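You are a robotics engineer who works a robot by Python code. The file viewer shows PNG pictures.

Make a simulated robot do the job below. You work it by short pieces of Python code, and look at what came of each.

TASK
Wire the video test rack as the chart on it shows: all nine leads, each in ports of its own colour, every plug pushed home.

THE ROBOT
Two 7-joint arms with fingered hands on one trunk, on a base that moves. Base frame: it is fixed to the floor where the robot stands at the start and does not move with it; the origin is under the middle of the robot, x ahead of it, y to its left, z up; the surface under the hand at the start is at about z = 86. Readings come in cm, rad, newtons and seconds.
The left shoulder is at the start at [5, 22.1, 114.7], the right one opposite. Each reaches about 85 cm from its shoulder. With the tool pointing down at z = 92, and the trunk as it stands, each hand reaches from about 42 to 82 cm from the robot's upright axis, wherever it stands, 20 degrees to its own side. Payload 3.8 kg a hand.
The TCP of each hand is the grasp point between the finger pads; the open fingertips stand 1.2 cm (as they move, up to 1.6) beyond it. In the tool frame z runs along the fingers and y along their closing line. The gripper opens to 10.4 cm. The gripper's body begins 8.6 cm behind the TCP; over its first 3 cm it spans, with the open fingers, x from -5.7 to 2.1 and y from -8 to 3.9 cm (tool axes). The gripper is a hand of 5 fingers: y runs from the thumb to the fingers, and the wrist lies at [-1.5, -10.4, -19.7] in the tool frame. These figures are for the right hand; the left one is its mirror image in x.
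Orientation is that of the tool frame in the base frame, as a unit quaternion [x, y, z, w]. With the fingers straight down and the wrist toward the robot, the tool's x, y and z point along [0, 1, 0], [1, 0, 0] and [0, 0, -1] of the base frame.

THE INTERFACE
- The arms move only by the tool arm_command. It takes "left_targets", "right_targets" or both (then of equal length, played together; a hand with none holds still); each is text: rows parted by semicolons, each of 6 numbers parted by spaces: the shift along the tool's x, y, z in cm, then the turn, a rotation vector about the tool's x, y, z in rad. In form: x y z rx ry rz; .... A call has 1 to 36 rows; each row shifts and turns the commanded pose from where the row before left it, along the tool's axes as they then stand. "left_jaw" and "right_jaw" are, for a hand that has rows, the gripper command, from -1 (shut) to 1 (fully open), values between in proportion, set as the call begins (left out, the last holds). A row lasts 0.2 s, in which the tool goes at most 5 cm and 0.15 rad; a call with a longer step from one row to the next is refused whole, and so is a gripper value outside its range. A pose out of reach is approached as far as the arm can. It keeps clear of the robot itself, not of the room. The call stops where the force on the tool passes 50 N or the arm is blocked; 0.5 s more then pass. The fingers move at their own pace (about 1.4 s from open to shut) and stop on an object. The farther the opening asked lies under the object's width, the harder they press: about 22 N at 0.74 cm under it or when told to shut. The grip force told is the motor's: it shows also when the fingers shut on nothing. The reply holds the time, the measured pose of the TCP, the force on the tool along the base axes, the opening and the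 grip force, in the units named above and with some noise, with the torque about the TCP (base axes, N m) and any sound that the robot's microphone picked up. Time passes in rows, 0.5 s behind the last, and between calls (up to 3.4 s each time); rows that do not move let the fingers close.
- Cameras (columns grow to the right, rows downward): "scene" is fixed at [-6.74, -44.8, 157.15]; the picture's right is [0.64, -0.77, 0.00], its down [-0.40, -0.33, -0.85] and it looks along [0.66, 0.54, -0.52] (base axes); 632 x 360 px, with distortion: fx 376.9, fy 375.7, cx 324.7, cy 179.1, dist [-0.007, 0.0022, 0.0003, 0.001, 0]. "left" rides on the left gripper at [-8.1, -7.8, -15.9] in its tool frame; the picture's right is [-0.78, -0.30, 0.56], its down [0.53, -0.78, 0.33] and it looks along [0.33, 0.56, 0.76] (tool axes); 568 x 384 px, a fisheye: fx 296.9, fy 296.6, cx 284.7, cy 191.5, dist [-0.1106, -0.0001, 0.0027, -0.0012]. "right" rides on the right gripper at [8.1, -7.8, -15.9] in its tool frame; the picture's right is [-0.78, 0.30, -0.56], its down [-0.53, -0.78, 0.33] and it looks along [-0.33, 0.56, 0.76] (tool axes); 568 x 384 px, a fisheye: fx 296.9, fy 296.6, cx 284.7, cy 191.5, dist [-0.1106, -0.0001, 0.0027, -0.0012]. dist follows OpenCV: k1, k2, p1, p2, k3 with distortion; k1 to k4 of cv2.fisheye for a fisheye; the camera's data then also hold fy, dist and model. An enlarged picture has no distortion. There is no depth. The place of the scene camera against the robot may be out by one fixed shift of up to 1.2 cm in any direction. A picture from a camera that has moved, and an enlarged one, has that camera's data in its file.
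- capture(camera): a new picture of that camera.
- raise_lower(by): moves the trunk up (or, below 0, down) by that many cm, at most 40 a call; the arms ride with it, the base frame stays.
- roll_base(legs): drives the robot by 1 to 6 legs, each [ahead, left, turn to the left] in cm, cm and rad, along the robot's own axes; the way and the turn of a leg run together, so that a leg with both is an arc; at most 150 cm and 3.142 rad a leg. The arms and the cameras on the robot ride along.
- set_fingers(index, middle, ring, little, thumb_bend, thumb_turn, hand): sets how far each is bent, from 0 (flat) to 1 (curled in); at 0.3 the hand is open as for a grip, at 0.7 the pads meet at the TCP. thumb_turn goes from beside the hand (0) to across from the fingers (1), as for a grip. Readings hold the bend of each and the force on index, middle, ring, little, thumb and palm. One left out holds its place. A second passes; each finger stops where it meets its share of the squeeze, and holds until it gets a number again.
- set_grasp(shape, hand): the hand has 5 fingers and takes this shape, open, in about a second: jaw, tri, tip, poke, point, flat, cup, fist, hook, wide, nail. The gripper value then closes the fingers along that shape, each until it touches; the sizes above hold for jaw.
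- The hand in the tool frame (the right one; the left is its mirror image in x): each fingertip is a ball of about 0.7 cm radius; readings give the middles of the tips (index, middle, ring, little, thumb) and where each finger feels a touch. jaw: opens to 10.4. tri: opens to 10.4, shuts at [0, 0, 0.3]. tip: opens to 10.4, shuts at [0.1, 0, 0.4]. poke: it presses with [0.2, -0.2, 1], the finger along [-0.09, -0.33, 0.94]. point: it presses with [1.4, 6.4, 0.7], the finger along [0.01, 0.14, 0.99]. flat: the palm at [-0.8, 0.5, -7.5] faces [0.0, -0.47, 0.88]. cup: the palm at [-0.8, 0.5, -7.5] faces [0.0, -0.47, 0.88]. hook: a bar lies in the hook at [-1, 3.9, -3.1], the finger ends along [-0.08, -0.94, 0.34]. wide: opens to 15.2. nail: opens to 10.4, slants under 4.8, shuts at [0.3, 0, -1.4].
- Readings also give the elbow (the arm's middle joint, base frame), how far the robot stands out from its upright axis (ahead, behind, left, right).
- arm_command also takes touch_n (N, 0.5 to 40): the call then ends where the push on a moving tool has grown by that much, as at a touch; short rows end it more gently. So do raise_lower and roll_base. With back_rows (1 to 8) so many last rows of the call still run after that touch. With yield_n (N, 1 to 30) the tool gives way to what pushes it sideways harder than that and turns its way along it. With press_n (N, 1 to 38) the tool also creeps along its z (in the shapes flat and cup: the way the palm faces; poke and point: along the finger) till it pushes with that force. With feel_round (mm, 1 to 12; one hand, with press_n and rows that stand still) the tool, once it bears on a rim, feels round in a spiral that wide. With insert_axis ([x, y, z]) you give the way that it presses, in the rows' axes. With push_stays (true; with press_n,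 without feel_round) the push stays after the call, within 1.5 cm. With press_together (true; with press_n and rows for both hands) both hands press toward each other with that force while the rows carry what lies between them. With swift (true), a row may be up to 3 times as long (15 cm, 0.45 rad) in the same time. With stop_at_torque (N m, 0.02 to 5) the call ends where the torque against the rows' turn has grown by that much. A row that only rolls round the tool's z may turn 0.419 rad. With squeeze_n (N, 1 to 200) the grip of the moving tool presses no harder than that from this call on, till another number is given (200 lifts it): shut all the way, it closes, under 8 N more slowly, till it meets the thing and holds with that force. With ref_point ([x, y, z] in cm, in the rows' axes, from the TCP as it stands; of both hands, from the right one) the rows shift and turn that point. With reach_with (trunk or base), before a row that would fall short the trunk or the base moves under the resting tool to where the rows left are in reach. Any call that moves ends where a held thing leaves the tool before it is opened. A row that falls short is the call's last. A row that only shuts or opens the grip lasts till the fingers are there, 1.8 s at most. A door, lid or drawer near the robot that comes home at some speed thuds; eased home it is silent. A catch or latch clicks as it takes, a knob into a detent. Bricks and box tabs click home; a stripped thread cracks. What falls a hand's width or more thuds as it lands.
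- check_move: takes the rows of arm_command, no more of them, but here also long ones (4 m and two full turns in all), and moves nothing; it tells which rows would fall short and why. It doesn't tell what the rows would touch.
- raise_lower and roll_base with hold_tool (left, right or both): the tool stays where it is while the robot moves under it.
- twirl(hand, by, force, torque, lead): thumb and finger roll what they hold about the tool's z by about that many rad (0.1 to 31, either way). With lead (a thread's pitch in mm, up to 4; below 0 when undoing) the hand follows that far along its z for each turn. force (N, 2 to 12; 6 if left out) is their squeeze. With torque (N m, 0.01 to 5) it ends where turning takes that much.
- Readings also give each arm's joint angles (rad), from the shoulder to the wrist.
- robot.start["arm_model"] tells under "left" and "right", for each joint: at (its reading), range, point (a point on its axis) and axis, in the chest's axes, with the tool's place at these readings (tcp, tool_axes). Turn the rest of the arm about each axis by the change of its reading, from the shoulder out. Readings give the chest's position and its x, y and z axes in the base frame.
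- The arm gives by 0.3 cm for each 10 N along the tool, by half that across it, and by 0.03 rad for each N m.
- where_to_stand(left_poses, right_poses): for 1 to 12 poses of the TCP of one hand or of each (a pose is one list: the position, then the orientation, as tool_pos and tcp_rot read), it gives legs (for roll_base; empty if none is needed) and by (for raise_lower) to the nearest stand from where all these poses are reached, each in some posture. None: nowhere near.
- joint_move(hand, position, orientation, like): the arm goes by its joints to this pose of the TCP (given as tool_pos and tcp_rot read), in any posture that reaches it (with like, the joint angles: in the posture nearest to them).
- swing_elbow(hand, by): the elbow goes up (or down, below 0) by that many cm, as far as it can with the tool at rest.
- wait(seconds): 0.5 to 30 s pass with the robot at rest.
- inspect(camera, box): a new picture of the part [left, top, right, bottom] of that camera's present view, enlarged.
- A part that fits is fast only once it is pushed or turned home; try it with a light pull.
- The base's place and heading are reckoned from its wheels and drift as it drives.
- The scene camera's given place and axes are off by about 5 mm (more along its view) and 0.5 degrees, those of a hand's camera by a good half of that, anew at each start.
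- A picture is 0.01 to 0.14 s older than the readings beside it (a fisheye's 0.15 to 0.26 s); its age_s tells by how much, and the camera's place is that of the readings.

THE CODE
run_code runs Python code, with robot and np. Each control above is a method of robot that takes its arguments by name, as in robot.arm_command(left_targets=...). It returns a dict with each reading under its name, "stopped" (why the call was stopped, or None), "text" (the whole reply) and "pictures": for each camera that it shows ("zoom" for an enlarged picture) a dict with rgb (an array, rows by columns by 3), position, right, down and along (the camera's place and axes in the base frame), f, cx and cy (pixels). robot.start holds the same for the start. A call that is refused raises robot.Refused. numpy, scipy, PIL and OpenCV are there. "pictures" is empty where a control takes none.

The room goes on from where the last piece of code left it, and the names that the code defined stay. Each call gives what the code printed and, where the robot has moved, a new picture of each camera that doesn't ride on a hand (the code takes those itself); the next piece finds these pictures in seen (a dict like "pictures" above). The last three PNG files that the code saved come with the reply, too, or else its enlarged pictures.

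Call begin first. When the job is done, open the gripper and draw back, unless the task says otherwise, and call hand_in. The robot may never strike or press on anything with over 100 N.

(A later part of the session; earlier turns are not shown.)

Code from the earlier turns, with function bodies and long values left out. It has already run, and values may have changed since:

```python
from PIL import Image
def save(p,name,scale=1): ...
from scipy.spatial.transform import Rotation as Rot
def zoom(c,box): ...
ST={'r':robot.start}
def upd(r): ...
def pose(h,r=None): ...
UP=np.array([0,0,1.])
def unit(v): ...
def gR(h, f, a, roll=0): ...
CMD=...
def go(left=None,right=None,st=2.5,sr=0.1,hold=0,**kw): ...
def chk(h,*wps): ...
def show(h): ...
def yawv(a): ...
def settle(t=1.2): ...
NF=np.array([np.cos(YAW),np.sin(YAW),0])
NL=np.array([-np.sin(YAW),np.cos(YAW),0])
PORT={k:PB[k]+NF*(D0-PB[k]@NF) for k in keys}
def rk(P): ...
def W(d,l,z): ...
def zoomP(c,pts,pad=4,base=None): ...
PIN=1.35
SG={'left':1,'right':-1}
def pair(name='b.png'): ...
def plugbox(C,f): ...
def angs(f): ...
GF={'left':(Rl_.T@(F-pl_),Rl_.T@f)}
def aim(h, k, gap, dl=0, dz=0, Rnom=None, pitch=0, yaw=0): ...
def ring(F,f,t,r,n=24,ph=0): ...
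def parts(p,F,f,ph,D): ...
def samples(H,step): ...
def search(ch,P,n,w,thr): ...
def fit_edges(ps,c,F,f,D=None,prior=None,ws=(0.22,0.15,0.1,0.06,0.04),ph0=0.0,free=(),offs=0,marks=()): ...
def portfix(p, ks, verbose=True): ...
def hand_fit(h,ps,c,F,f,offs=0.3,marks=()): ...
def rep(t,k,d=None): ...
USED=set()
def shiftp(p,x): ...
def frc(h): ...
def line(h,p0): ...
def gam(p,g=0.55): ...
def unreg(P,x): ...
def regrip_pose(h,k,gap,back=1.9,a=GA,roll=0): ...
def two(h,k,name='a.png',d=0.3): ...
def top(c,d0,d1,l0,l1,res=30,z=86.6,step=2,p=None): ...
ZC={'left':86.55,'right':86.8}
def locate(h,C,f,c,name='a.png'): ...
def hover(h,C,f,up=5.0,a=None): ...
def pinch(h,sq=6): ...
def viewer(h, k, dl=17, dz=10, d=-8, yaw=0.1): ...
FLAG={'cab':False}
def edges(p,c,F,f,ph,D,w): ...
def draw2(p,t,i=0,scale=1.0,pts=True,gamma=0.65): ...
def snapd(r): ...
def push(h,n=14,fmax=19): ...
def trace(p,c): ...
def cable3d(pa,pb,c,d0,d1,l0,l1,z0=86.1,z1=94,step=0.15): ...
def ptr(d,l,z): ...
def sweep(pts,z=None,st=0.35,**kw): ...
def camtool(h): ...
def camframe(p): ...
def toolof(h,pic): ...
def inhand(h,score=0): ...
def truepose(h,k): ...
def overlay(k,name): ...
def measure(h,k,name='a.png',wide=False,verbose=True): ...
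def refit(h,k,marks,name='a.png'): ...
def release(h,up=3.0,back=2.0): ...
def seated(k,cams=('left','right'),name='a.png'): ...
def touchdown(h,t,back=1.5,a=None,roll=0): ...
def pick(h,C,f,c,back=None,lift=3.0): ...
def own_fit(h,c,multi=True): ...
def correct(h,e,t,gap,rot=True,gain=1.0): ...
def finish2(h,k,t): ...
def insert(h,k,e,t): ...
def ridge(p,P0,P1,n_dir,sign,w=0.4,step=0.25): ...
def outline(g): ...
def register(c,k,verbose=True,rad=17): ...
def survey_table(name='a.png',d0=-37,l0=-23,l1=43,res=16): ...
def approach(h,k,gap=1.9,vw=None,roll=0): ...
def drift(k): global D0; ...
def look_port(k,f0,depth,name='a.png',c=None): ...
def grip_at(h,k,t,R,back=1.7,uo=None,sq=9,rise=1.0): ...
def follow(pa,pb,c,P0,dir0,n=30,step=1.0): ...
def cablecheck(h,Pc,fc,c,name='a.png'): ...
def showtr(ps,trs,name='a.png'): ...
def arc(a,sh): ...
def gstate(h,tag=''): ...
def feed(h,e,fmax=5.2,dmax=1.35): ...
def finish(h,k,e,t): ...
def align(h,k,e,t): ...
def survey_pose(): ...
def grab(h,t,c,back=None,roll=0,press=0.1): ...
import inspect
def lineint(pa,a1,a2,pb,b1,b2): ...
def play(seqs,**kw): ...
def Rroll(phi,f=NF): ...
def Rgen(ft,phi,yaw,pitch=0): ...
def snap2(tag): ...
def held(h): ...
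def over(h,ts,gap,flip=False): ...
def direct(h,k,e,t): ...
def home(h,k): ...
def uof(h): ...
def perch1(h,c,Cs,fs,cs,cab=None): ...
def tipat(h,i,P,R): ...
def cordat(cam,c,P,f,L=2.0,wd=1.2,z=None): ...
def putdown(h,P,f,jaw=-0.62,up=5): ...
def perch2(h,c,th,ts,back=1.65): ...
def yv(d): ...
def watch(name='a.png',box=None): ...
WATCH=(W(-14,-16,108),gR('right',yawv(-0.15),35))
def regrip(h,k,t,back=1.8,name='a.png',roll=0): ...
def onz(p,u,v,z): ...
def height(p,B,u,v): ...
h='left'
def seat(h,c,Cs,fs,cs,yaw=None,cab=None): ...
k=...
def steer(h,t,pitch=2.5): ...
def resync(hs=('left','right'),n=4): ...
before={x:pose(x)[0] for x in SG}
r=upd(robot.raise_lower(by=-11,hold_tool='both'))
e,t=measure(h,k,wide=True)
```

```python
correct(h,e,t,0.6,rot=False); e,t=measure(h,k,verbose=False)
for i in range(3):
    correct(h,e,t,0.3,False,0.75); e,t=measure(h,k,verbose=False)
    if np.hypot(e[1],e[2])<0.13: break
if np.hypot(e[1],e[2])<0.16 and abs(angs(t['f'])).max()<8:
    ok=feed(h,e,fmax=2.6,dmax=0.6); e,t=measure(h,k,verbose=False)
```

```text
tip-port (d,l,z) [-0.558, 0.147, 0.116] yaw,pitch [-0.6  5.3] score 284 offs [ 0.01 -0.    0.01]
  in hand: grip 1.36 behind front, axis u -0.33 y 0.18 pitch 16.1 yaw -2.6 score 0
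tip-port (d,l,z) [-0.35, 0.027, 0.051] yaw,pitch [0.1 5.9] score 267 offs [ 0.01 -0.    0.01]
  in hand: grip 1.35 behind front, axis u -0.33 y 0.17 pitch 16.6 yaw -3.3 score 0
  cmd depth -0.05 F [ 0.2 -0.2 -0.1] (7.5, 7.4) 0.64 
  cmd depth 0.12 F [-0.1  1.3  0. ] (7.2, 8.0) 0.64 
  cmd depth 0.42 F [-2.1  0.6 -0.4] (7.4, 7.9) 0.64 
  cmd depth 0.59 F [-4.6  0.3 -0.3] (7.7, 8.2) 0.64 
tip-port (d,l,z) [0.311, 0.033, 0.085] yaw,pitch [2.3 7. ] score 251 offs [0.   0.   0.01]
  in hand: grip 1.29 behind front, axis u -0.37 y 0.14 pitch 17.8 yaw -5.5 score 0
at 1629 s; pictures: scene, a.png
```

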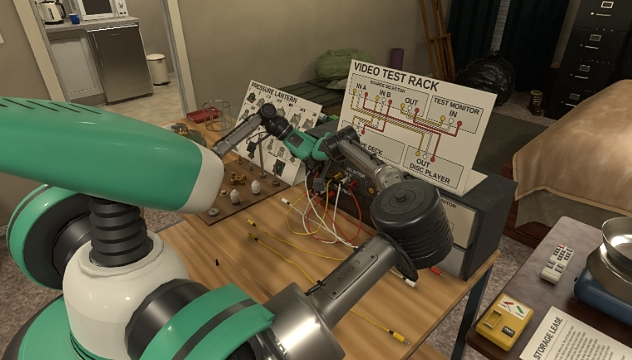

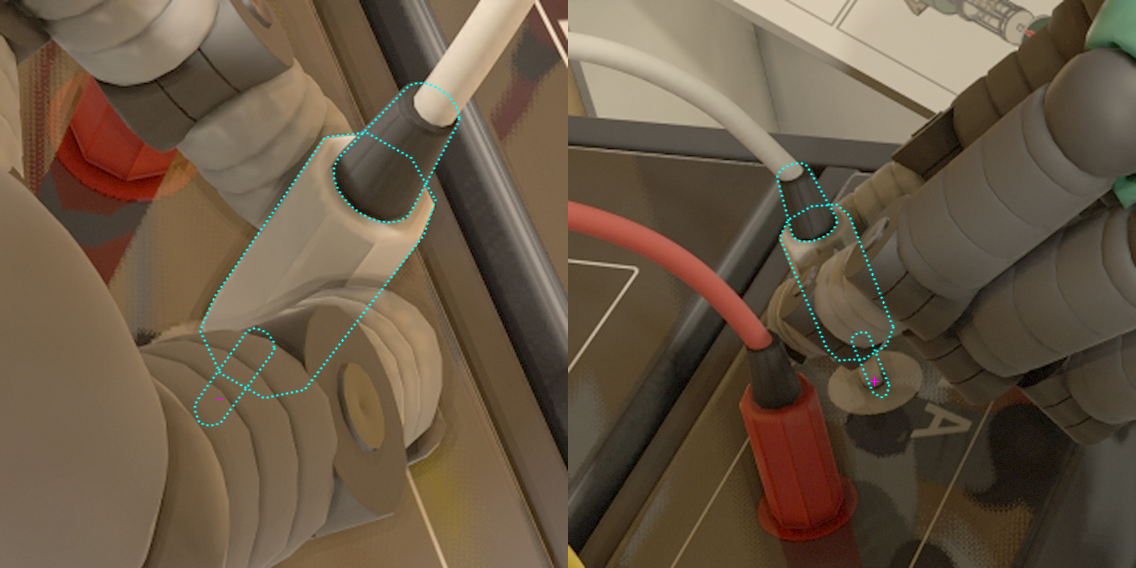

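```python
def pivot(h,deg,dz,dl=0,n=3):
    for i in range(n):
        p0,R0=CMD[h]; m=p0+R0@np.array([0,0.1,0.35]); Rc=Rot.from_rotvec(-NL*np.radians(deg/n)).as_matrix(); F=frc(h)
        adv=np.clip((2.5+F[0])*0.035,-0.08,0.08)
        go(**{h:(m+UP*dz/n+NL*dl/n+NF*adv+Rc@(p0-m),Rc@R0)},st=0.1,sr=0.02,hold=2); gstate(h)
    settle(0.6)
pivot(h,10,0.29,dl=0.07); e,t=measure(h,k,verbose=False)
```

```text
open 0.64 N 7.7 8.4 motor 8.2 F [-3.9  0.7 -0.3] [[-0.13, 1.22, 0.41], [0.06, -1.04, 0.27]] [[-0.11, 0.69, 0.44], [0.04, -0.54, 0.27]]
 open 0.64 N 8.2 8.3 motor 7.4 F [-2.4  0.8 -1.4] [[-0.13, 1.22, 0.41], [0.16, -0.99, 0.32]] [[-0.12, 0.81, 0.45], [0.07, -0.5, 0.3]]
 open 0.64 N 8.6 8.0 motor 7.7 F [-3.3 -0.3 -1.8] [[-0.13, 1.22, 0.41], [0.16, -0.99, 0.32]] [[-0.1, 0.79, 0.45], [0.17, -0.5, 0.32]]
tip-port (d,l,z) [0.335, 0.271, 0.336] yaw,pitch [ 4.9 10.5] score 116 offs [-0. -0. -0.]
  in hand: grip 1.33 behind front, axis u -0.43 y 0.26 pitch 11.5 yaw -8.1 score 0
at 1633 s; pictures: scene, a.png
```

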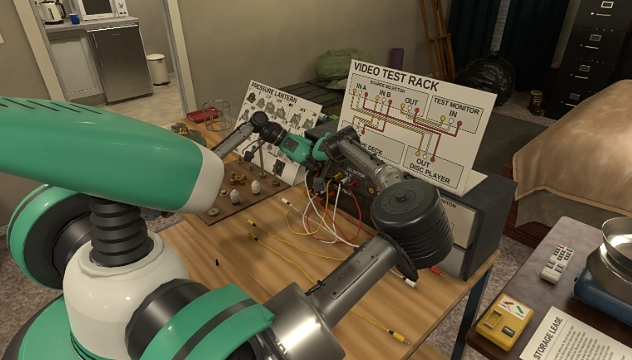

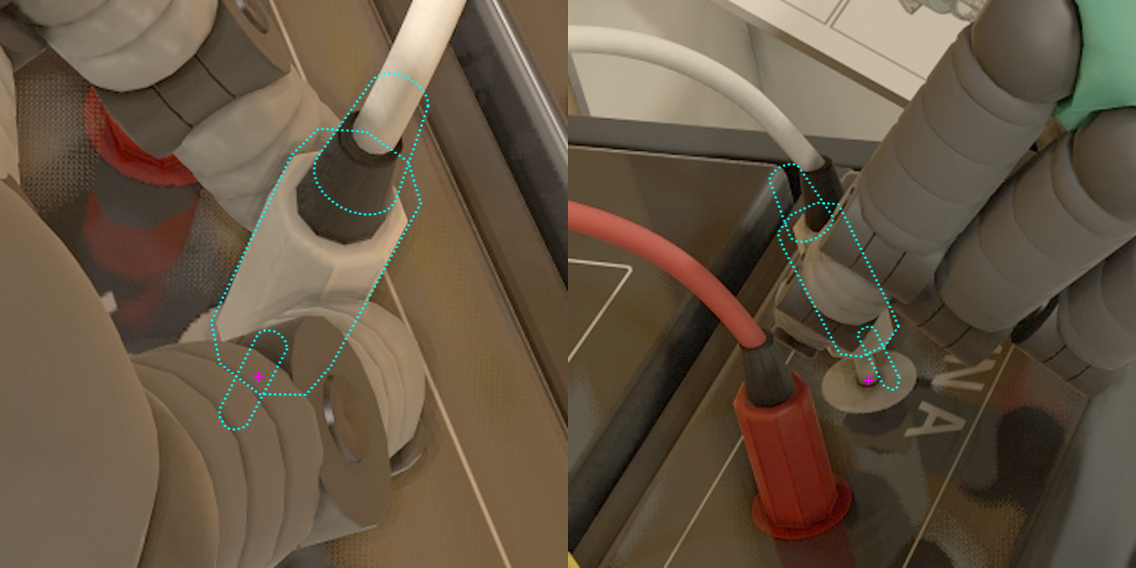

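```python
def guess_in(h,k,depth):
    p,R=truepose(h,k); GF[h]=(R.T@(PORT[k]+NF*(depth-PIN)-p),R.T@NF)
guess_in(h,k,0.38); e,t=measure(h,k,verbose=False,wide=True)
if t['score']>180 and np.hypot(e[1],e[2])<0.15 and abs(angs(t['f'])).max()<5:
    ok=feed(h,e,dmax=1.2); e,t=measure(h,k,verbose=False)
```

```text
tip-port (d,l,z) [0.402, 0.03, 0.047] yaw,pitch [-2.   2.7] score 275 offs [ 0.01 -0.    0.01]
  in hand: grip 1.34 behind front, axis u -0.35 y 0.18 pitch 3.8 yaw -1.3 score 0
  cmd depth 0.57 F [-3.5 -0.4 -1.3] (8.4, 8.1) 0.64 
  cmd depth 0.74 F [-3.6 -0.2 -1. ] (8.5, 8.6) 0.65 
  cmd depth 0.91 F [-5.9 -0.9 -1. ] (9.5, 8.3) 0.65 
tip-port (d,l,z) [0.659, -0.041, 0.06] yaw,pitch [-1.9  4. ] score 275 offs [ 0.01 -0.    0.01]
  in hand: grip 1.26 behind front, axis u -0.36 y 0.21 pitch 5.1 yaw -1.5 score 0
at 1637 s; pictures: scene, a.png
```

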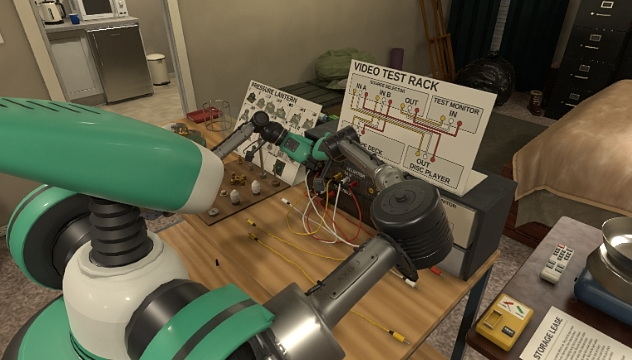

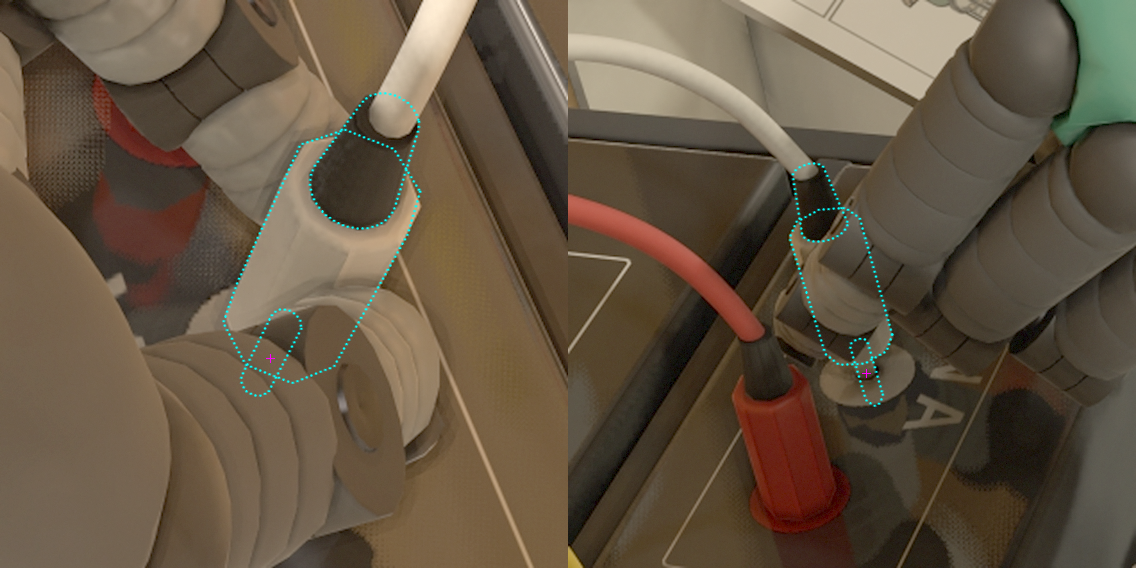

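```python
go(left=(CMD[h][0]+UP*0.1+NF*0.08,None),left_jaw=-1,squeeze_n=13,st=0.06,hold=2); gstate(h)
go(left=(CMD[h][0]+NF*0.1,None),st=0.06,hold=2); gstate(h); settle(0.6)
e,t=measure(h,k,verbose=False)
if e[0]>0.7: USED.add(k); print(finish2(h,k,t))
```

```text
open 0.76 N 13.1 12.9 motor 13.1 F [-5.5  0.  -1. ] [[-0.13, 1.22, 0.41], [-0.02, -1.08, 0.2]] [[-0.12, 0.76, 0.39], [-0.01, -0.48, 0.31]]
 open 0.76 N 13.3 13.1 motor 13.0 F [-6.9  0.1 -1.3] [[-0.13, 1.22, 0.41], [-0.02, -1.08, 0.2]] [[-0.11, 0.76, 0.43], [0.02, -0.55, 0.32]]
tip-port (d,l,z) [0.769, -0.01, 0.044] yaw,pitch [-0.7  1.5] score 264 offs [ 0.01 -0.    0.01]
  in hand: grip 1.25 behind front, axis u -0.36 y 0.22 pitch 2.5 yaw -2.6 score 0
tip-port (d,l,z) [0.768, 0.058, 0.045] yaw,pitch [1.1 1.2] score 250 offs [-0.   -0.   -0.01]
  in hand: grip 1.24 behind front, axis u -0.40 y 0.24 pitch 2.1 yaw -4.3 score 0
  shift [-0.58 -0.3   0.03]
  shift [-0.07  0.05  0.11]
  grip 15.5 16.2 0.64 [0.6 0.5 0.4]
  moved [ 0.14 -0.02  0.02] F [-3.5 -0.2 -0.4] 16.4 16.4 0.62 
  moved [0.22 0.04 0.  ] F [-5.5  0.9 -0.1] 16.6 18.1 0.75 
  moved [0.41 0.07 0.15] F [-7.8  1.   0.3] 17.6 18.1 0.74 
  moved [ 0.45 -0.08  0.04] F [-10.6  -0.2  -0. ] 17.5 17.8 0.75 
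  moved [ 0.76 -0.13  0.09] F [-9.3  0.5 -0.1] 17.4 17.4 0.75 SNAP
  moved [ 0.88 -0.09  0.08] F [-10.9   0.3  -0.6] 17.5 17.8 0.75 
  moved [ 0.9  -0.1   0.08] F [-12.7   0.3  -0.9] 17.6 18.2 0.75 
  last [-14.1   0.3  -0.2]
  last [-17.1   0.2   0.5]
released [-5.3  1.8  2.1] [-0.7  0.7  0.4] 1.71
AW SEAT gap (d,l,z) [-0.02, -0.0, 0.01] [-0.1  0.6] 346
True
at 1664 s; pictures: scene, a.png
```

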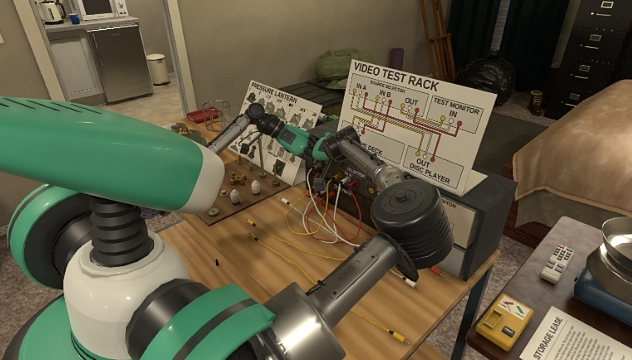

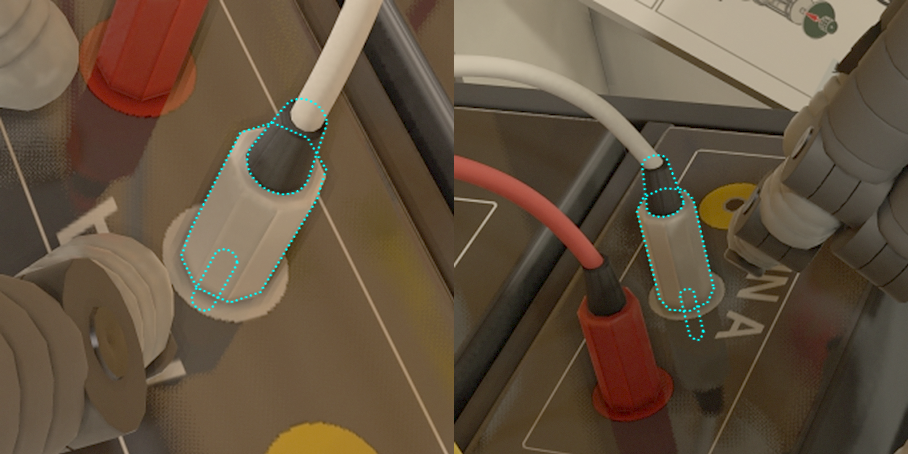

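```python
zs=zoom('scene',[180,235,260,285]); save(zs,'b.png')
h='left'; FLAG['cab']=True; C=W(-24.9,35,86.65); f=yv(94)
w1=[(W(-9,30,109),gR('left',yawv(0.1),42)),(W(-22,33,104),gR(h,yv(70),45)),(W(-25,34,98),gR(h,f,45))]
print(chk(h,*w1,hover(h,C,f),(C+UP*0.4,gR(h,f,45)))[:200]); print(chk('right',WATCH)[:30])
go(left=w1[0],right=WATCH,st=1.5); go(left=w1[1],st=1.5); go(left=w1[2],st=1.5)
r=go(left=hover(h,C,f),left_jaw=-0.62,squeeze_n=200,st=1.0); settle(); show(h); print(ST['r']['left_elbow'],ST['r']['right_elbow'])
t=locate(h,C,f,'Y'); Image.fromarray(ST['loc_'+h]).save('a.png'); pair('c.png')
```

```text
every row is in reach
left fingertips at the last pose, as now bent (base frame): [[50.1, 30.6, 86.9], [48.0, 27.5, 91.2], [47.7, 28.3, 92.9], [47.6, 28.5, 94.2], [46.8, 30.6, 87.0]]
every row is in reach
right fi
left pos [48.3, 29.84, 91.88] err [-0.2   0.03  0.18] F [0.11, -0.02, -0.09] open 1.83 grip 0.1 ff [0.1, 0.1, 0.0, 0.1, 0.1, 0.0] q [0.641, 0.796, -0.71, 2.159, -0.028, -1.838, 0.335]
[17.27, 41.5, 98.51] [15.88, -48.77, 121.65]
left plug at [-24.94  35.24  86.55] yaw 91.3 score 178
at 1676 s; pictures: scene, b.png, a.png, c.png
```

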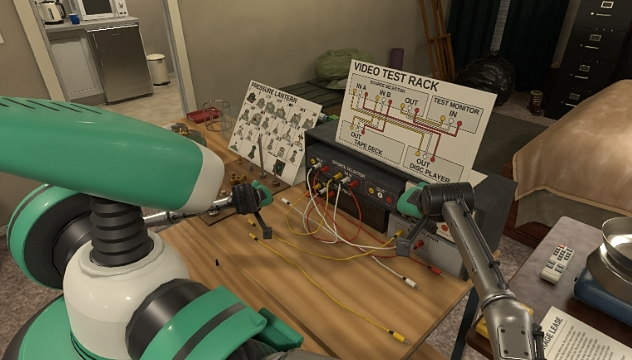

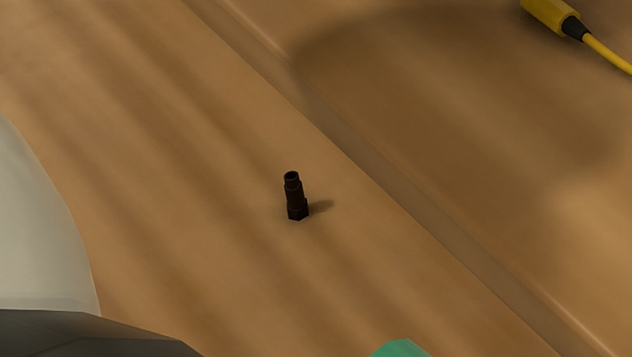

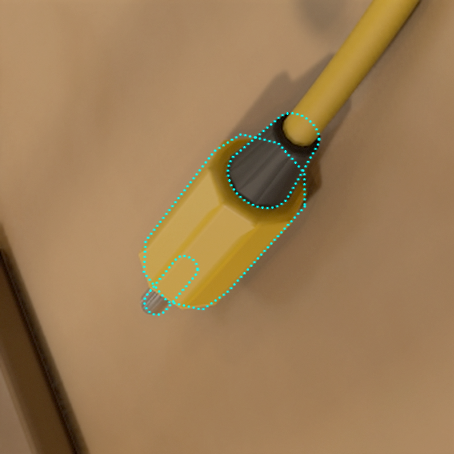

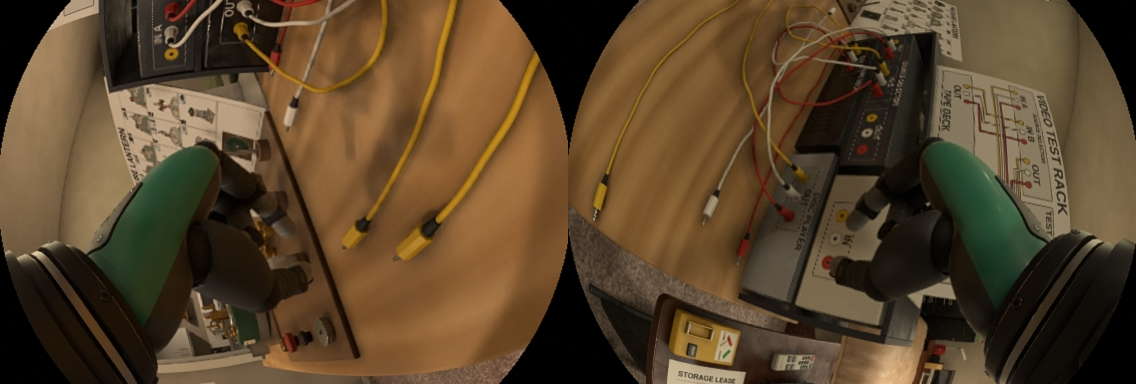

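```python
grab(h,t,'Y',back=1.75)
if ST['r'][h+'_finger forces'][0]>1.2:
    Cs=W(-28.25,29.6,86.55); tg=over(h,dict(C=Cs,f=yv(100)),1.5); r=go(**{h:tg},st=0.45,sr=0.05,touch_n=2.5); settle(0.9); gstate(h)
    th=own_fit(h,'Y'); ts=locate(h,Cs,yv(92),'Y')
    Image.fromarray(np.hstack([ST['own'],ST['loc_'+h]])).save('b.png'); print('rel',rk(th['C'])-rk(ts['C']))
```

```text
STOPPED: stopped in row 12 (left hand): the force on the tool changed by as much as was asked; the commanded p
left down: z 87.16 off [-0.1  -0.04] [ 0.2 -0.4  0.1]
pressed open 1.88 N 1.4 1.4 motor 0.0 F [ 0.4 -0.9  2.7] [[0.02, 1.67, 0.45], [-0.03, -1.76, 0.28]] [[-0.26, 1.9, 1.34], [-0.3, -2.05, 1.18]]
left pinch open 0.52 ff 10.4 6.7 F [ 1.  -0.1  3.6] z 87.16 [[-0.09, 1.07, 0.48], [0.02, -1.22, 0.27]] [[-0.16, 0.86, 0.79], [-0.15, -0.59, 0.41]]
lifted open 0.54 N 4.0 4.1 motor 2.9 F [ 0.2 -0.  -0.1] [[-0.08, 1.0, 0.56], [-0.11, -1.15, 0.3]] [[-0.13, 0.59, 0.58], [-0.12, -0.55, 0.4]]
  in hand: grip 1.54 behind front, axis u -0.63 y -0.04 pitch 2.4 yaw -0.8 score 142
 open 0.54 N 4.2 4.1 motor 3.2 F [-0.2 -0.  -0.1] [[-0.13, 1.03, 0.49], [0.05, -1.19, 0.31]] [[-0.1, 0.67, 0.5], [-0.08, -0.54, 0.42]]
  in hand: grip 1.51 behind front, axis u -0.59 y -0.04 pitch 3.0 yaw 0.3 score 142
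left plug at [-28.39  29.4   86.55] yaw 91.4 score 183
rel [-0.03  0.34  2.77]
at 1693 s; pictures: scene, b.png
```

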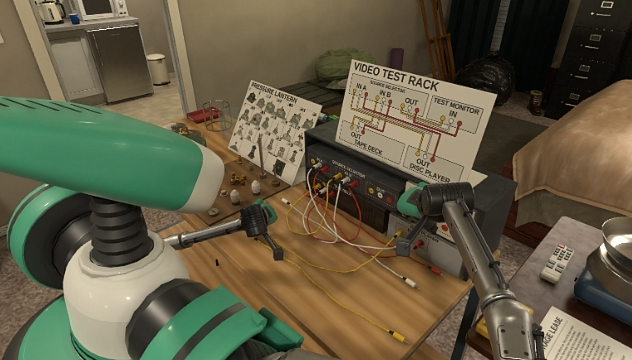

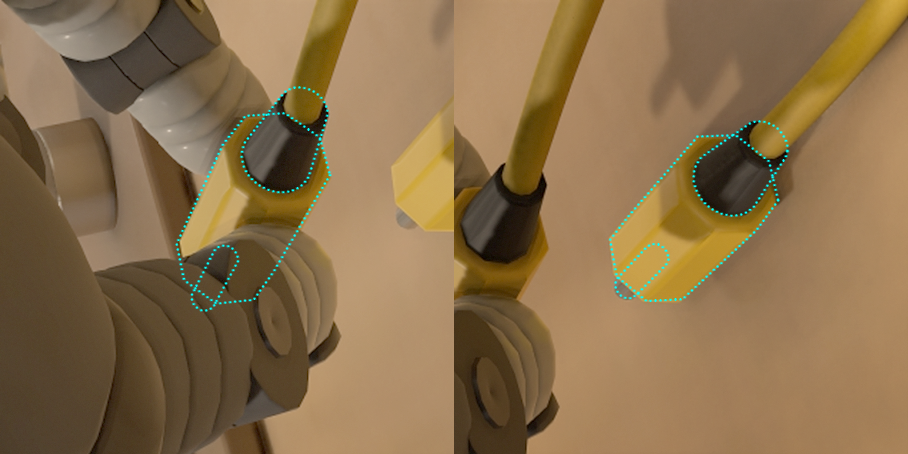

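```python
print(perch2(h,'Y',th,ts))
```

```text
rest z 88.32 open 0.54 N 4.4 4.4 motor 3.5 F [ 0.2 -0.1  1.8] [[-0.13, 1.03, 0.49], [0.05, -1.19, 0.31]] [[-0.08, 0.61, 0.52], [-0.12, -0.67, 0.38]]
loose 1.00 open 0.87 N 0.1 0.1 motor 0.0 F [0.  0.1 0.6] [[-0.02, 1.37, 0.54], [-0.03, -1.36, 0.29]] [None, None]
 down 0.27 open 0.85 N 0.1 0.2 motor 0.2 F [ 0.5 -0.6 -0.2] [[-0.03, 1.29, 0.52], [0.08, -1.36, 0.32]] [None, None]
  in hand: grip 1.29 behind front, axis u -0.02 y -0.02 pitch 10.2 yaw 8.0 score 148
left pinch open 0.57 ff 6.1 6.3 F [-0.1  0.4  0.1] z 88.21 [[-0.13, 1.04, 0.48], [-0.05, -1.23, 0.33]] [[-0.08, 0.56, 0.37], [0.06, -0.73, 0.21]]
lifted open 0.57 N 6.1 6.2 motor 5.8 F [-0.2 -0.2 -0.2] [[-0.13, 1.04, 0.48], [-0.05, -1.23, 0.33]] [[0.0, 0.56, 0.39], [0.05, -0.62, 0.26]]
  in hand: grip 1.50 behind front, axis u -0.11 y -0.04 pitch 15.7 yaw 3.8 score 162
True
at 1707 s; pictures: scene, a.png
```

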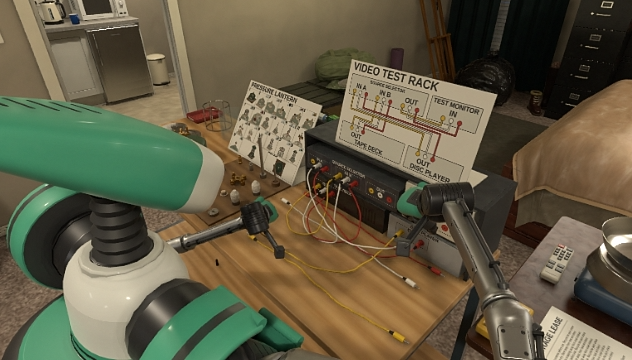

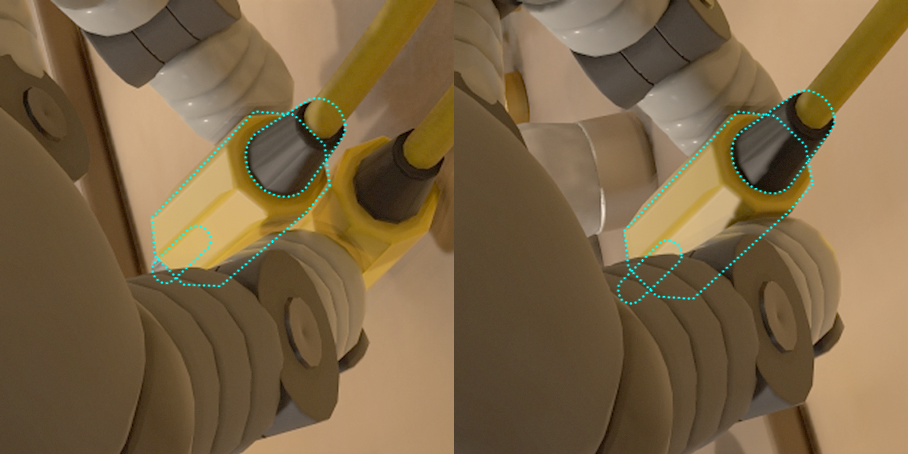

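```python
def flatten(h,c,ts,a=51,fmax=3.6):
    p,R=CMD[h]; g=R@GF[h][1]; g=unit(np.r_[g[:2],0]); fs=unit(np.r_[ts['f'][:2],0]); fs=fs*np.sign(fs@g)
    f0=R@np.array([SG[h]*0.707,0,0.707]); R2=gR(h,unit(np.r_[f0[:2],0]),a); u,s=uof(h); G=GF[h][0]-GF[h][1]*s
    P=ts['C']+fs*0.55+UP*(1.16+0.9)-R2@G+(CMD[h][0]-pose(h)[0])*0.7
    go(**{h:(P,R2)},st=0.3,sr=0.04,hold=1)
    for i in range(14):
        r=go(**{h:(CMD[h][0]-UP*0.12,None)},st=0.08,hold=2); F=frc(h)
        if F[2]>0.7: print('  z %.2f'%CMD[h][0][2],F,r[h+'_finger forces'][0],r[h+'_finger forces'][4])
        if F[2]>fmax: break
    go(**{h:(CMD[h][0]+UP*2.5,None)},st=0.4); settle(0.8); gstate(h,'lifted')
    GF[h]=(G+np.array([SG[h]*0.707,0,0.707])*s,np.array([SG[h]*0.707,0,0.707])); own_fit(h,c); Image.fromarray(ST['own']).save('a.png')
ts2=locate(h,ts['C'],ts['f'],'Y')
if ts2['score']>100: flatten(h,'Y',ts2)
```

```text
left plug at [-28.55  29.63  86.55] yaw 98.9 score 60
at 1707 s; pictures: 3519_zoom.png
```

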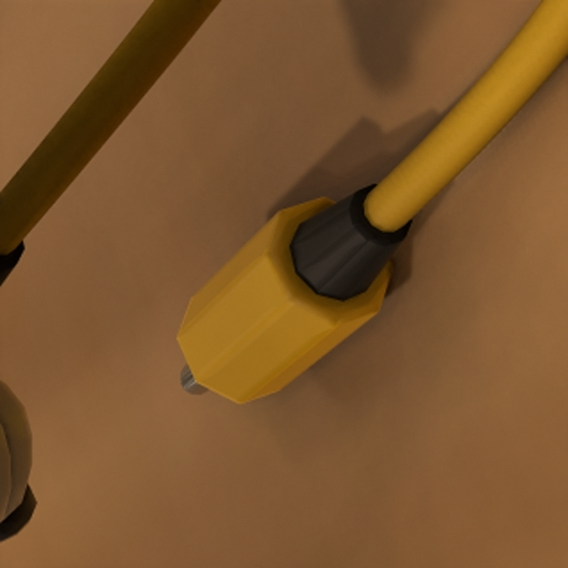

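```python
def locate2(h,C,f,c,rad=0.5):
    z=zoomP(h,plugbox(C,f)); n=np.cross(UP,f); best=None
    for a,b in ((0,0),(0,rad),(0,-rad),(rad,0),(-rad,0)):
        for ph in (0,np.pi/8):
            t=fit_edges([z],c,np.r_[C[:2],ZC[h]]+f*(1.24+a)+n*b,f,ph0=ph,prior=lambda F,g:np.array([g[2]*20,(F[2]-ZC[h])*5]),ws=(0.25,0.15,0.08,0.04))
            if best is None or t['score']>best['score']: best=t
    t=best; print(h,'plug at',rk(t['C']),'yaw',angs(t['f'])[0],'score',round(t['score'])); ST['loc_'+h]=draw2(z,t,0,0.8,pts=False); return t
ts2=locate2(h,ts['C'],unit(np.r_[ts['f'][:2],0]),'Y'); Image.fromarray(ST['loc_'+h]).save('b.png')
if ts2['score']>100: flatten(h,'Y',ts2)
```

```text
left plug at [-28.71  29.54  86.55] yaw 91.2 score 170
  z 88.10 [-0.1  0.1  2.3] 6.0 6.5
  z 87.98 [-0.1  0.5  1.6] 3.7 3.6
  z 87.86 [-0.3  0.4  1. ] 3.1 3.0
  z 87.74 [0.3 0.3 1.3] 2.6 1.7
  z 87.62 [ 0.4 -0.1  3.6] 5.6 4.4
  z 87.50 [0.4 0.7 7.4] 6.0 5.3
lifted open 0.0 N 1.0 0.0 motor 5.4 F [-0.2  0.2 -0.2] [[-0.19, 0.4, 0.43], [0.02, -0.72, 0.31]] [[-0.02, 0.44, -1.18], None]
  in hand: grip 1.02 behind front, axis u 0.02 y -0.08 pitch 6.2 yaw 0.7 score 30
at 1723 s; pictures: scene, b.png, a.png
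```

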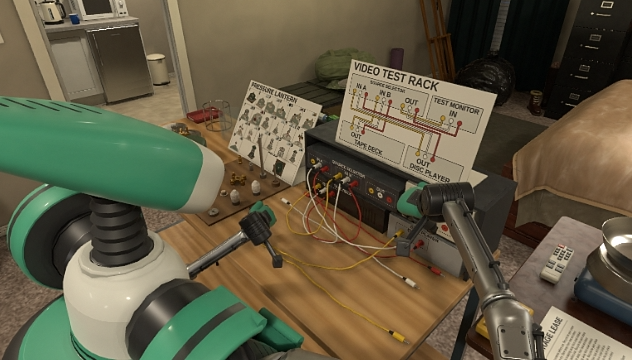

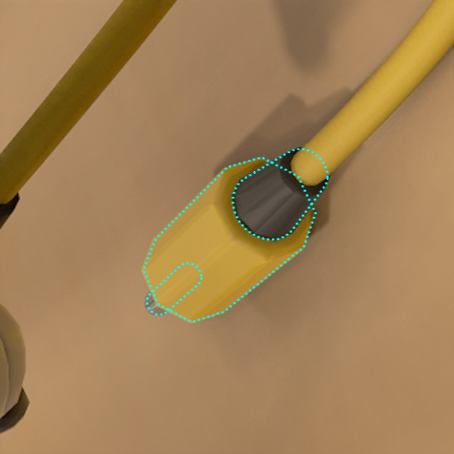

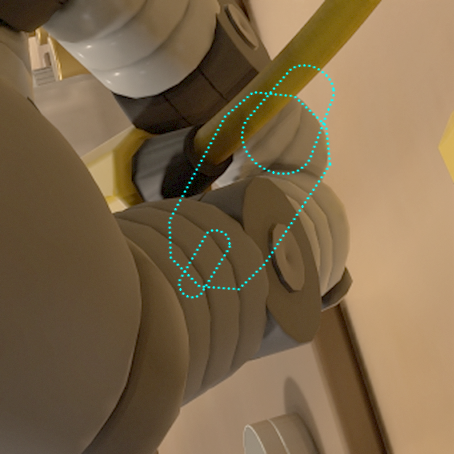

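```python
go(left=(W(-23.5,31.5,89.3),gR(h,yv(96),45)),st=0.45,sr=0.04)
r=go(left=(CMD[h][0]-UP*1.95,None),st=0.15,touch_n=1.5); gstate(h)
go(left=(CMD[h][0]+UP*0.1,None),left_jaw=-0.56,squeeze_n=200,hold=5); go(left=(CMD[h][0]+UP*4.5+NL*0.5,None),st=0.6); settle()
Image.fromarray(top(h,-33,-15,24,42,res=28)).save('b.png')
t=locate2(h,W(-23.5,33.3,86.6),yv(94),'Y'); Image.fromarray(ST['loc_'+h]).save('a.png')
```

```text
STOPPED: stopped in row 13 (left hand): the force on the tool changed by as much as was asked; the commanded p
 open 0.0 N 0.0 0.1 motor 2.8 F [-0.4 -0.6  0.5] [[-0.21, 0.3, 0.44], [-0.01, -0.81, 0.3]] [None, None]
left plug at [-23.24  32.44  86.55] yaw 77.9 score 190
at 1735 s; pictures: scene, b.png, a.png
```

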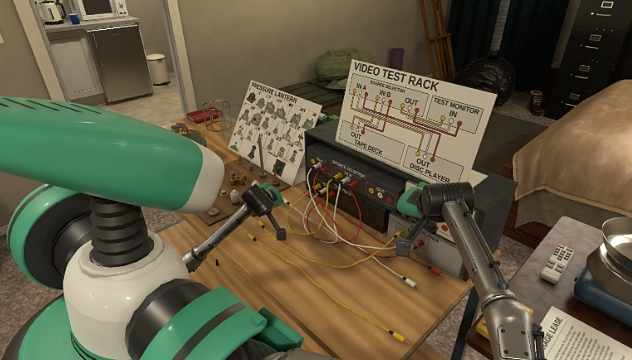

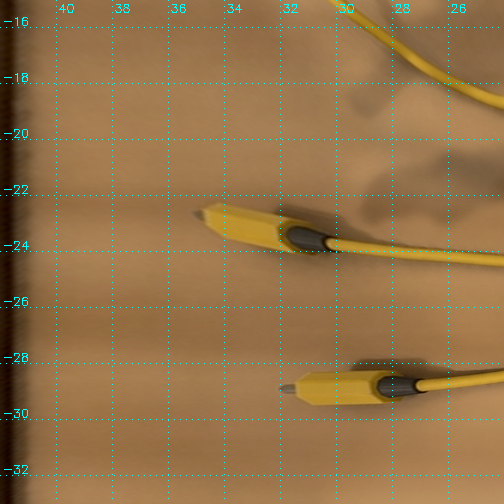

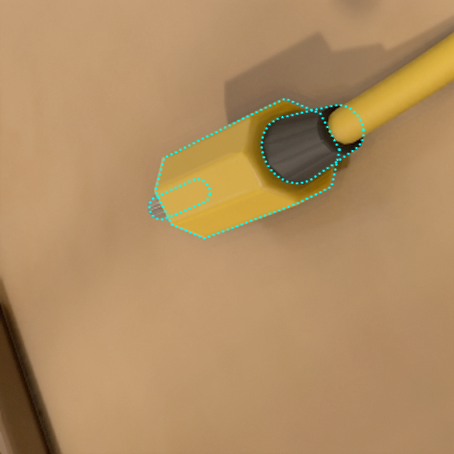

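```python
def perch2(h,c,th,ts,ahead=0.55,ut=-0.3):
    p,R=CMD[h]; fs=unit(np.r_[ts['f'][:2],0])*np.sign(ts['f']@th['f']); d=ts['C']+fs*ahead-th['C']
    lat=d-fs*(d@fs); lat[2]=0; ax=fs*(d@fs)*(abs(d@fs)>0.15)
    go(**{h:(p+lat+ax+UP*(d[2]+1.16+0.35),R)},st=0.2,hold=1)
    for i in range(10):
        r=go(**{h:(CMD[h][0]-UP*0.11,None)},st=0.08,hold=2); F=frc(h)
        if F[2]>1.0: break
    gstate(h,'rest z %.2f'%CMD[h][0][2])
    if F[2]<=1.0: print('no touch'); return False
    u,s=uof(h); op=max(ST['r'][h+'_opening']+0.2,1.0); dz=max(0,ut-u-F[2]*0.045)
    go(**{h:(None,None),h+'_jaw':op/5.2-1},squeeze_n=200,hold=2); gstate(h,'loose %.2f'%op)
    go(**{h:(CMD[h][0]-UP*dz,None)},st=0.08,hold=1); gstate(h,' down %.2f'%dz); settle(0.6)
    GF[h]=(GF[h][0]+np.array([SG[h]*0.707,0,-0.707])*(ut-u),GF[h][1]); t=own_fit(h,c); im=ST['own']; u,s=uof(h)
    if t['score']<60 or abs(u-ut)>0.35: Image.fromarray(im).save('a.png'); print('look'); return False
    if abs(u-ut)>0.1: go(**{h:(CMD[h][0]+UP*(u-ut),None)},st=0.06,hold=1)
    pinch(h,6); go(**{h:(CMD[h][0]+UP*2.5,None)},st=0.4); settle(0.8); gstate(h,'lifted'); own_fit(h,c)
    Image.fromarray(np.hstack([im,ST['own']])).save('a.png'); return True
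def seat(h,c,Cs,fs,cs,yaw=None,cab=None,tilt=4):
    own=FLAG['cab']; cab=own if cab is None else cab
    P,R=over(h,dict(C=Cs,f=fs if yaw is None else yv(yaw)),1.5); g=R@np.array([SG[h]*0.707,0,0.707])
    R=Rot.from_rotvec(unit(np.cross(g,UP))*np.radians(tilt)).as_matrix()@R
    r=go(**{h:(P,R)},st=0.45,sr=0.05,touch_n=2.5); settle(0.9); gstate(h)
    th=own_fit(h,c); FLAG['cab']=cab; ts=locate2(h,Cs,fs,cs); FLAG['cab']=own
    Image.fromarray(np.hstack([ST['own'],ST['loc_'+h]])).save('b.png'); print('rel',rk(th['C'])-rk(ts['C'])); ST['perch']=(th,ts)
    if ts['score']>100 and th['score']>70 and not r['stopped']: return perch2(h,c,th,ts)
    return False
f=unit(np.r_[t['f'][:2],0]); go(left=hover(h,t['C'],f),left_jaw=-0.62,st=0.7,sr=0.06); settle(); t=locate2(h,t['C'],f,'Y')
grab(h,t,'Y',back=1.75)
if ST['r'][h+'_finger forces'][0]>1.2: print(seat(h,'Y',W(-28.75,29.55,86.55),yv(91),'Y',yaw=94))
```

```text
left plug at [-23.04  32.58  86.55] yaw 77.6 score 193
STOPPED: stopped in row 11 (left hand): the force on the tool changed by as much as was asked; the commanded p
left down: z 87.21 off [0.12 0.02] [0.7 0.4 0.6]
pressed open 1.73 N 2.4 1.2 motor 0.0 F [-0.4  0.3  3.2] [[-0.02, 1.63, 0.41], [-0.07, -1.8, 0.28]] [[-0.34, 1.76, 1.32], [-0.23, -2.1, 1.23]]
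left pinch open 0.43 ff 10.6 6.8 F [ 1.2 -0.4  4.1] z 87.23 [[-0.09, 1.04, 0.55], [0.0, -1.19, 0.37]] [[-0.19, 0.91, 0.79], [-0.17, -0.56, 0.43]]
lifted open 0.43 N 4.1 4.1 motor 3.3 F [-0.2 -0.4  0. ] [[-0.09, 1.04, 0.55], [-0.03, -1.27, 0.28]] [[-0.12, 0.49, 0.51], [-0.04, -0.7, 0.34]]
  in hand: grip 1.58 behind front, axis u -0.62 y -0.06 pitch 1.6 yaw -0.4 score 143
 open 0.43 N 4.1 4.2 motor 3.4 F [-0.2 -0.1 -0. ] [[-0.09, 1.04, 0.55], [-0.03, -1.27, 0.28]] [[-0.14, 0.52, 0.5], [-0.13, -0.68, 0.45]]
  in hand: grip 1.58 behind front, axis u -0.61 y -0.06 pitch 2.4 yaw -0.4 score 129
left plug at [-28.67  29.73  86.55] yaw 91.5 score 148
rel [0.04 0.04 2.81]
rest z 88.43 open 0.38 N 7.0 7.1 motor 3.2 F [ 0.1 -0.2  1.7] [[-0.09, 1.04, 0.55], [-0.02, -1.26, 0.27]] [[-0.01, 0.65, 0.53], [0.03, -0.51, 0.36]]
loose 1.00 open 1.08 N 0.3 0.4 motor 0.1 F [-0.3  0.2  0.6] [[-0.19, 1.36, 0.42], [0.01, -1.3, 0.33]] [None, None]
 down 0.23 open 0.9 N 0.6 0.4 motor 0.0 F [-0.2 -0.8  0.5] [[-0.04, 1.29, 0.41], [0.01, -1.3, 0.33]] [[0.02, 0.68, 0.4], [0.04, -0.65, 0.35]]
  in hand: grip 1.56 behind front, axis u -0.33 y -0.03 pitch -3.4 yaw -0.9 score 107
left pinch open 0.96 ff 2.4 2.4 F [0.2 0.1 0.3] z 88.07 [[-0.05, 1.19, 0.4], [0.07, -1.22, 0.28]] [[-0.15, 0.71, 0.44], [0.05, -0.62, 0.32]]
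lifted open 0.96 N 2.6 2.5 motor 3.2 F [ 0.3 -0.1 -0. ] [[-0.05, 1.19, 0.4], [0.07, -1.22, 0.28]] [[-0.2, 0.71, 0.45], [-0.12, -0.69, 0.28]]
  in hand: grip 1.52 behind front, axis u -0.34 y -0.01 pitch -1.1 yaw -2.2 score 92
True
at 1764 s; pictures: scene, b.png, a.png
```

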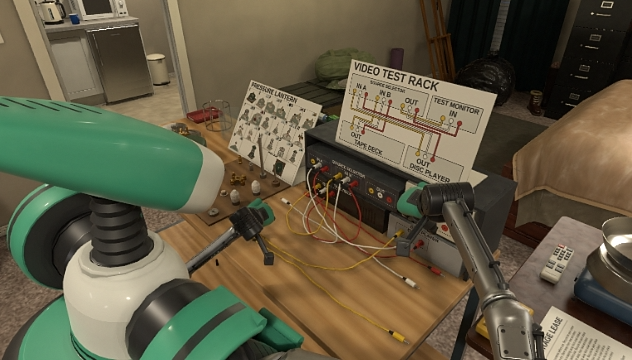

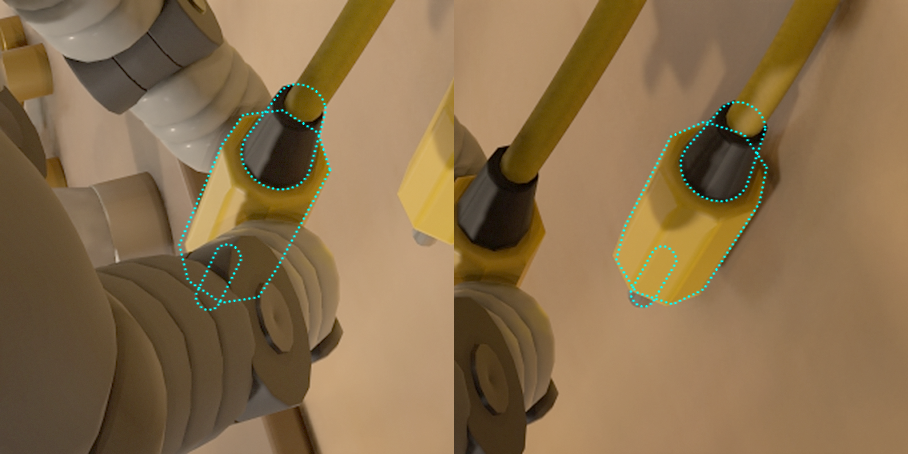

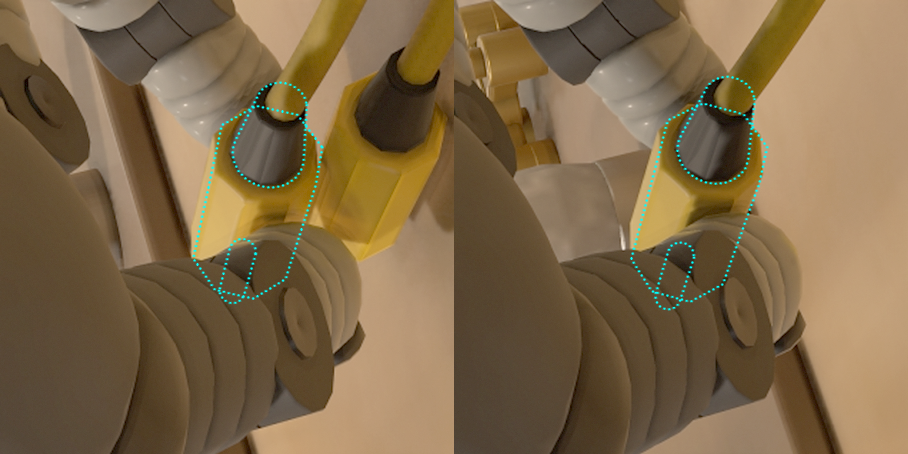

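```python
src=inspect.getsource(perch2).replace("op=max(ST['r'][h+'_opening']+0.2,1.0)","op=max(ST['r'][h+'_opening']+0.35,1.08)")
exec(src)
go(left=(CMD[h][0]-UP*0.8,None),st=0.4); settle(0.8)
th=own_fit(h,'Y'); ts=locate2(h,ST['perch'][1]['C'],yv(91),'Y'); print(rk(th['C'])-rk(ts['C']))
if ts['score']>100: print(perch2(h,'Y',th,ts))
```

```text
in hand: grip 1.53 behind front, axis u -0.34 y -0.01 pitch -1.2 yaw -2.3 score 93
left plug at [-29.03  29.23  86.55] yaw 91.0 score 176
[0.36 0.98 2.82]
rest z 88.14 open 0.96 N 2.6 2.5 motor 3.4 F [-0.3 -0.   1.2] [[-0.05, 1.19, 0.4], [0.07, -1.22, 0.28]] [[-0.06, 0.73, 0.39], [0.02, -0.57, 0.32]]
loose 1.31 open 1.26 N 0.1 0.0 motor 0.1 F [-0.1  0.2  0.7] [[-0.12, 1.45, 0.46], [0.1, -1.39, 0.28]] [None, None]
 down 0.00 open 1.31 N 0.0 0.0 motor 0.0 F [-0.2 -0.1  0.2] [[-0.12, 1.45, 0.46], [0.1, -1.39, 0.28]] [None, None]
  in hand: grip 1.72 behind front, axis u -0.30 y 0.02 pitch -2.6 yaw -1.9 score 98
left pinch open 0.44 ff 6.2 6.4 F [ 0.1 -0.   0.1] z 87.95 [[-0.05, 1.03, 0.48], [-0.02, -1.16, 0.26]] [[0.0, 0.61, 0.39], [0.06, -0.64, 0.31]]
lifted open 0.44 N 6.2 6.3 motor 5.9 F [ 0.  -0.2 -0.1] [[-0.05, 1.03, 0.48], [-0.06, -1.16, 0.28]] [[-0.01, 0.57, 0.37], [0.01, -0.58, 0.26]]
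  in hand: grip 1.52 behind front, axis u -0.27 y -0.03 pitch -3.1 yaw -2.5 score 98
True
at 1778 s; pictures: scene, a.png
```

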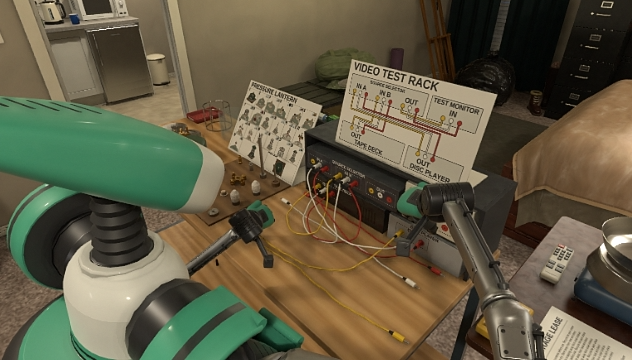

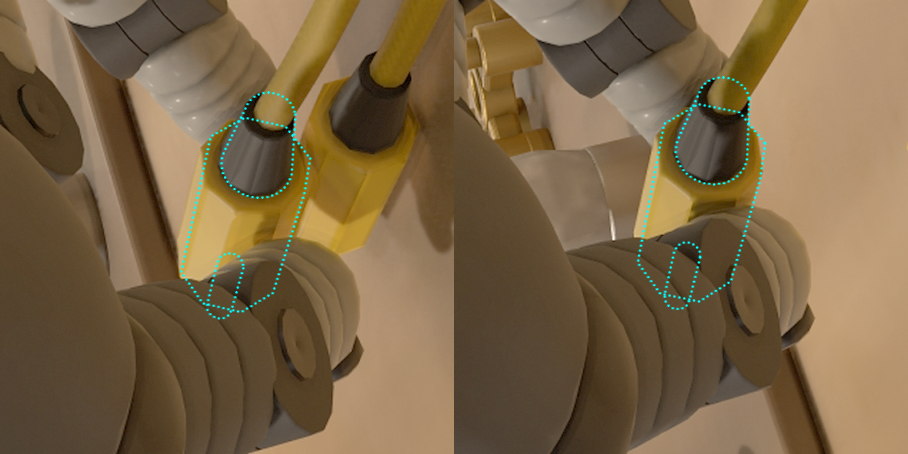

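```python
WA=[(W(-30,27.5,97),gR(h,yv(112),57)),(W(-27,25.5,107),gR(h,yv(112),68)),(W(-20,22,116),gR(h,yv(108),76)),(W(-13,27,115),gR(h,yv(92),72)),(W(-11,33,108.5),gR(h,yv(60),60)),(W(-8.5,34.2,103),gR(h,yv(15),48))]
txt=chk(h,*WA,aim(h,'AY',-1.5)); print(txt[:400])
if txt.startswith('every'):
    for w in WA[:4]:
        r=go(left=w,st=0.55,sr=0.05,touch_n=2.5); gstate(h); print(ST['r']['left_elbow'])
        if r['stopped']: break
    settle(0.8); own_fit(h,'Y'); watch()
```

```text
every row is in reach
left fingertips at the last pose, as now bent (base frame): [[71.7, 26.0, 98.5], [67.8, 27.8, 103.6], [68.5, 28.0, 105.2], [68.9, 28.0, 106.5], [71.9, 28.2, 98.7]]
 open 0.44 N 6.1 6.3 motor 6.2 F [-1.1 -0.   0. ] [[-0.05, 1.03, 0.48], [-0.06, -1.16, 0.28]] [[0.0, 0.63, 0.42], [0.03, -0.55, 0.31]]
[15.76, 20.87, 89.17]
 open 0.44 N 6.1 6.3 motor 6.0 F [-0.3 -0.  -0.7] [[-0.05, 1.03, 0.48], [-0.06, -1.16, 0.28]] [[-0.04, 0.67, 0.34], [-0.02, -0.58, 0.29]]
[22.08, 16.38, 93.22]
 open 0.6 N 6.6 6.7 motor 6.1 F [ 0.5 -0.   0.4] [[-0.09, 0.99, 0.34], [0.01, -1.19, 0.25]] [[0.03, 0.5, 0.29], [-0.02, -0.68, 0.29]]
[28.34, 15.05, 100.92]
 open 0.53 N 6.8 6.9 motor 6.4 F [ 0.1 -0.2 -0.1] [[-0.09, 0.99, 0.34], [0.01, -1.19, 0.25]] [[-0.02, 0.62, 0.31], [0.04, -0.64, 0.33]]
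[29.96, 21.4, 101.8]
  in hand: grip 1.58 behind front, axis u -0.22 y -0.05 pitch -1.2 yaw -1.0 score 91
at 1796 s; pictures: scene, a.png
```

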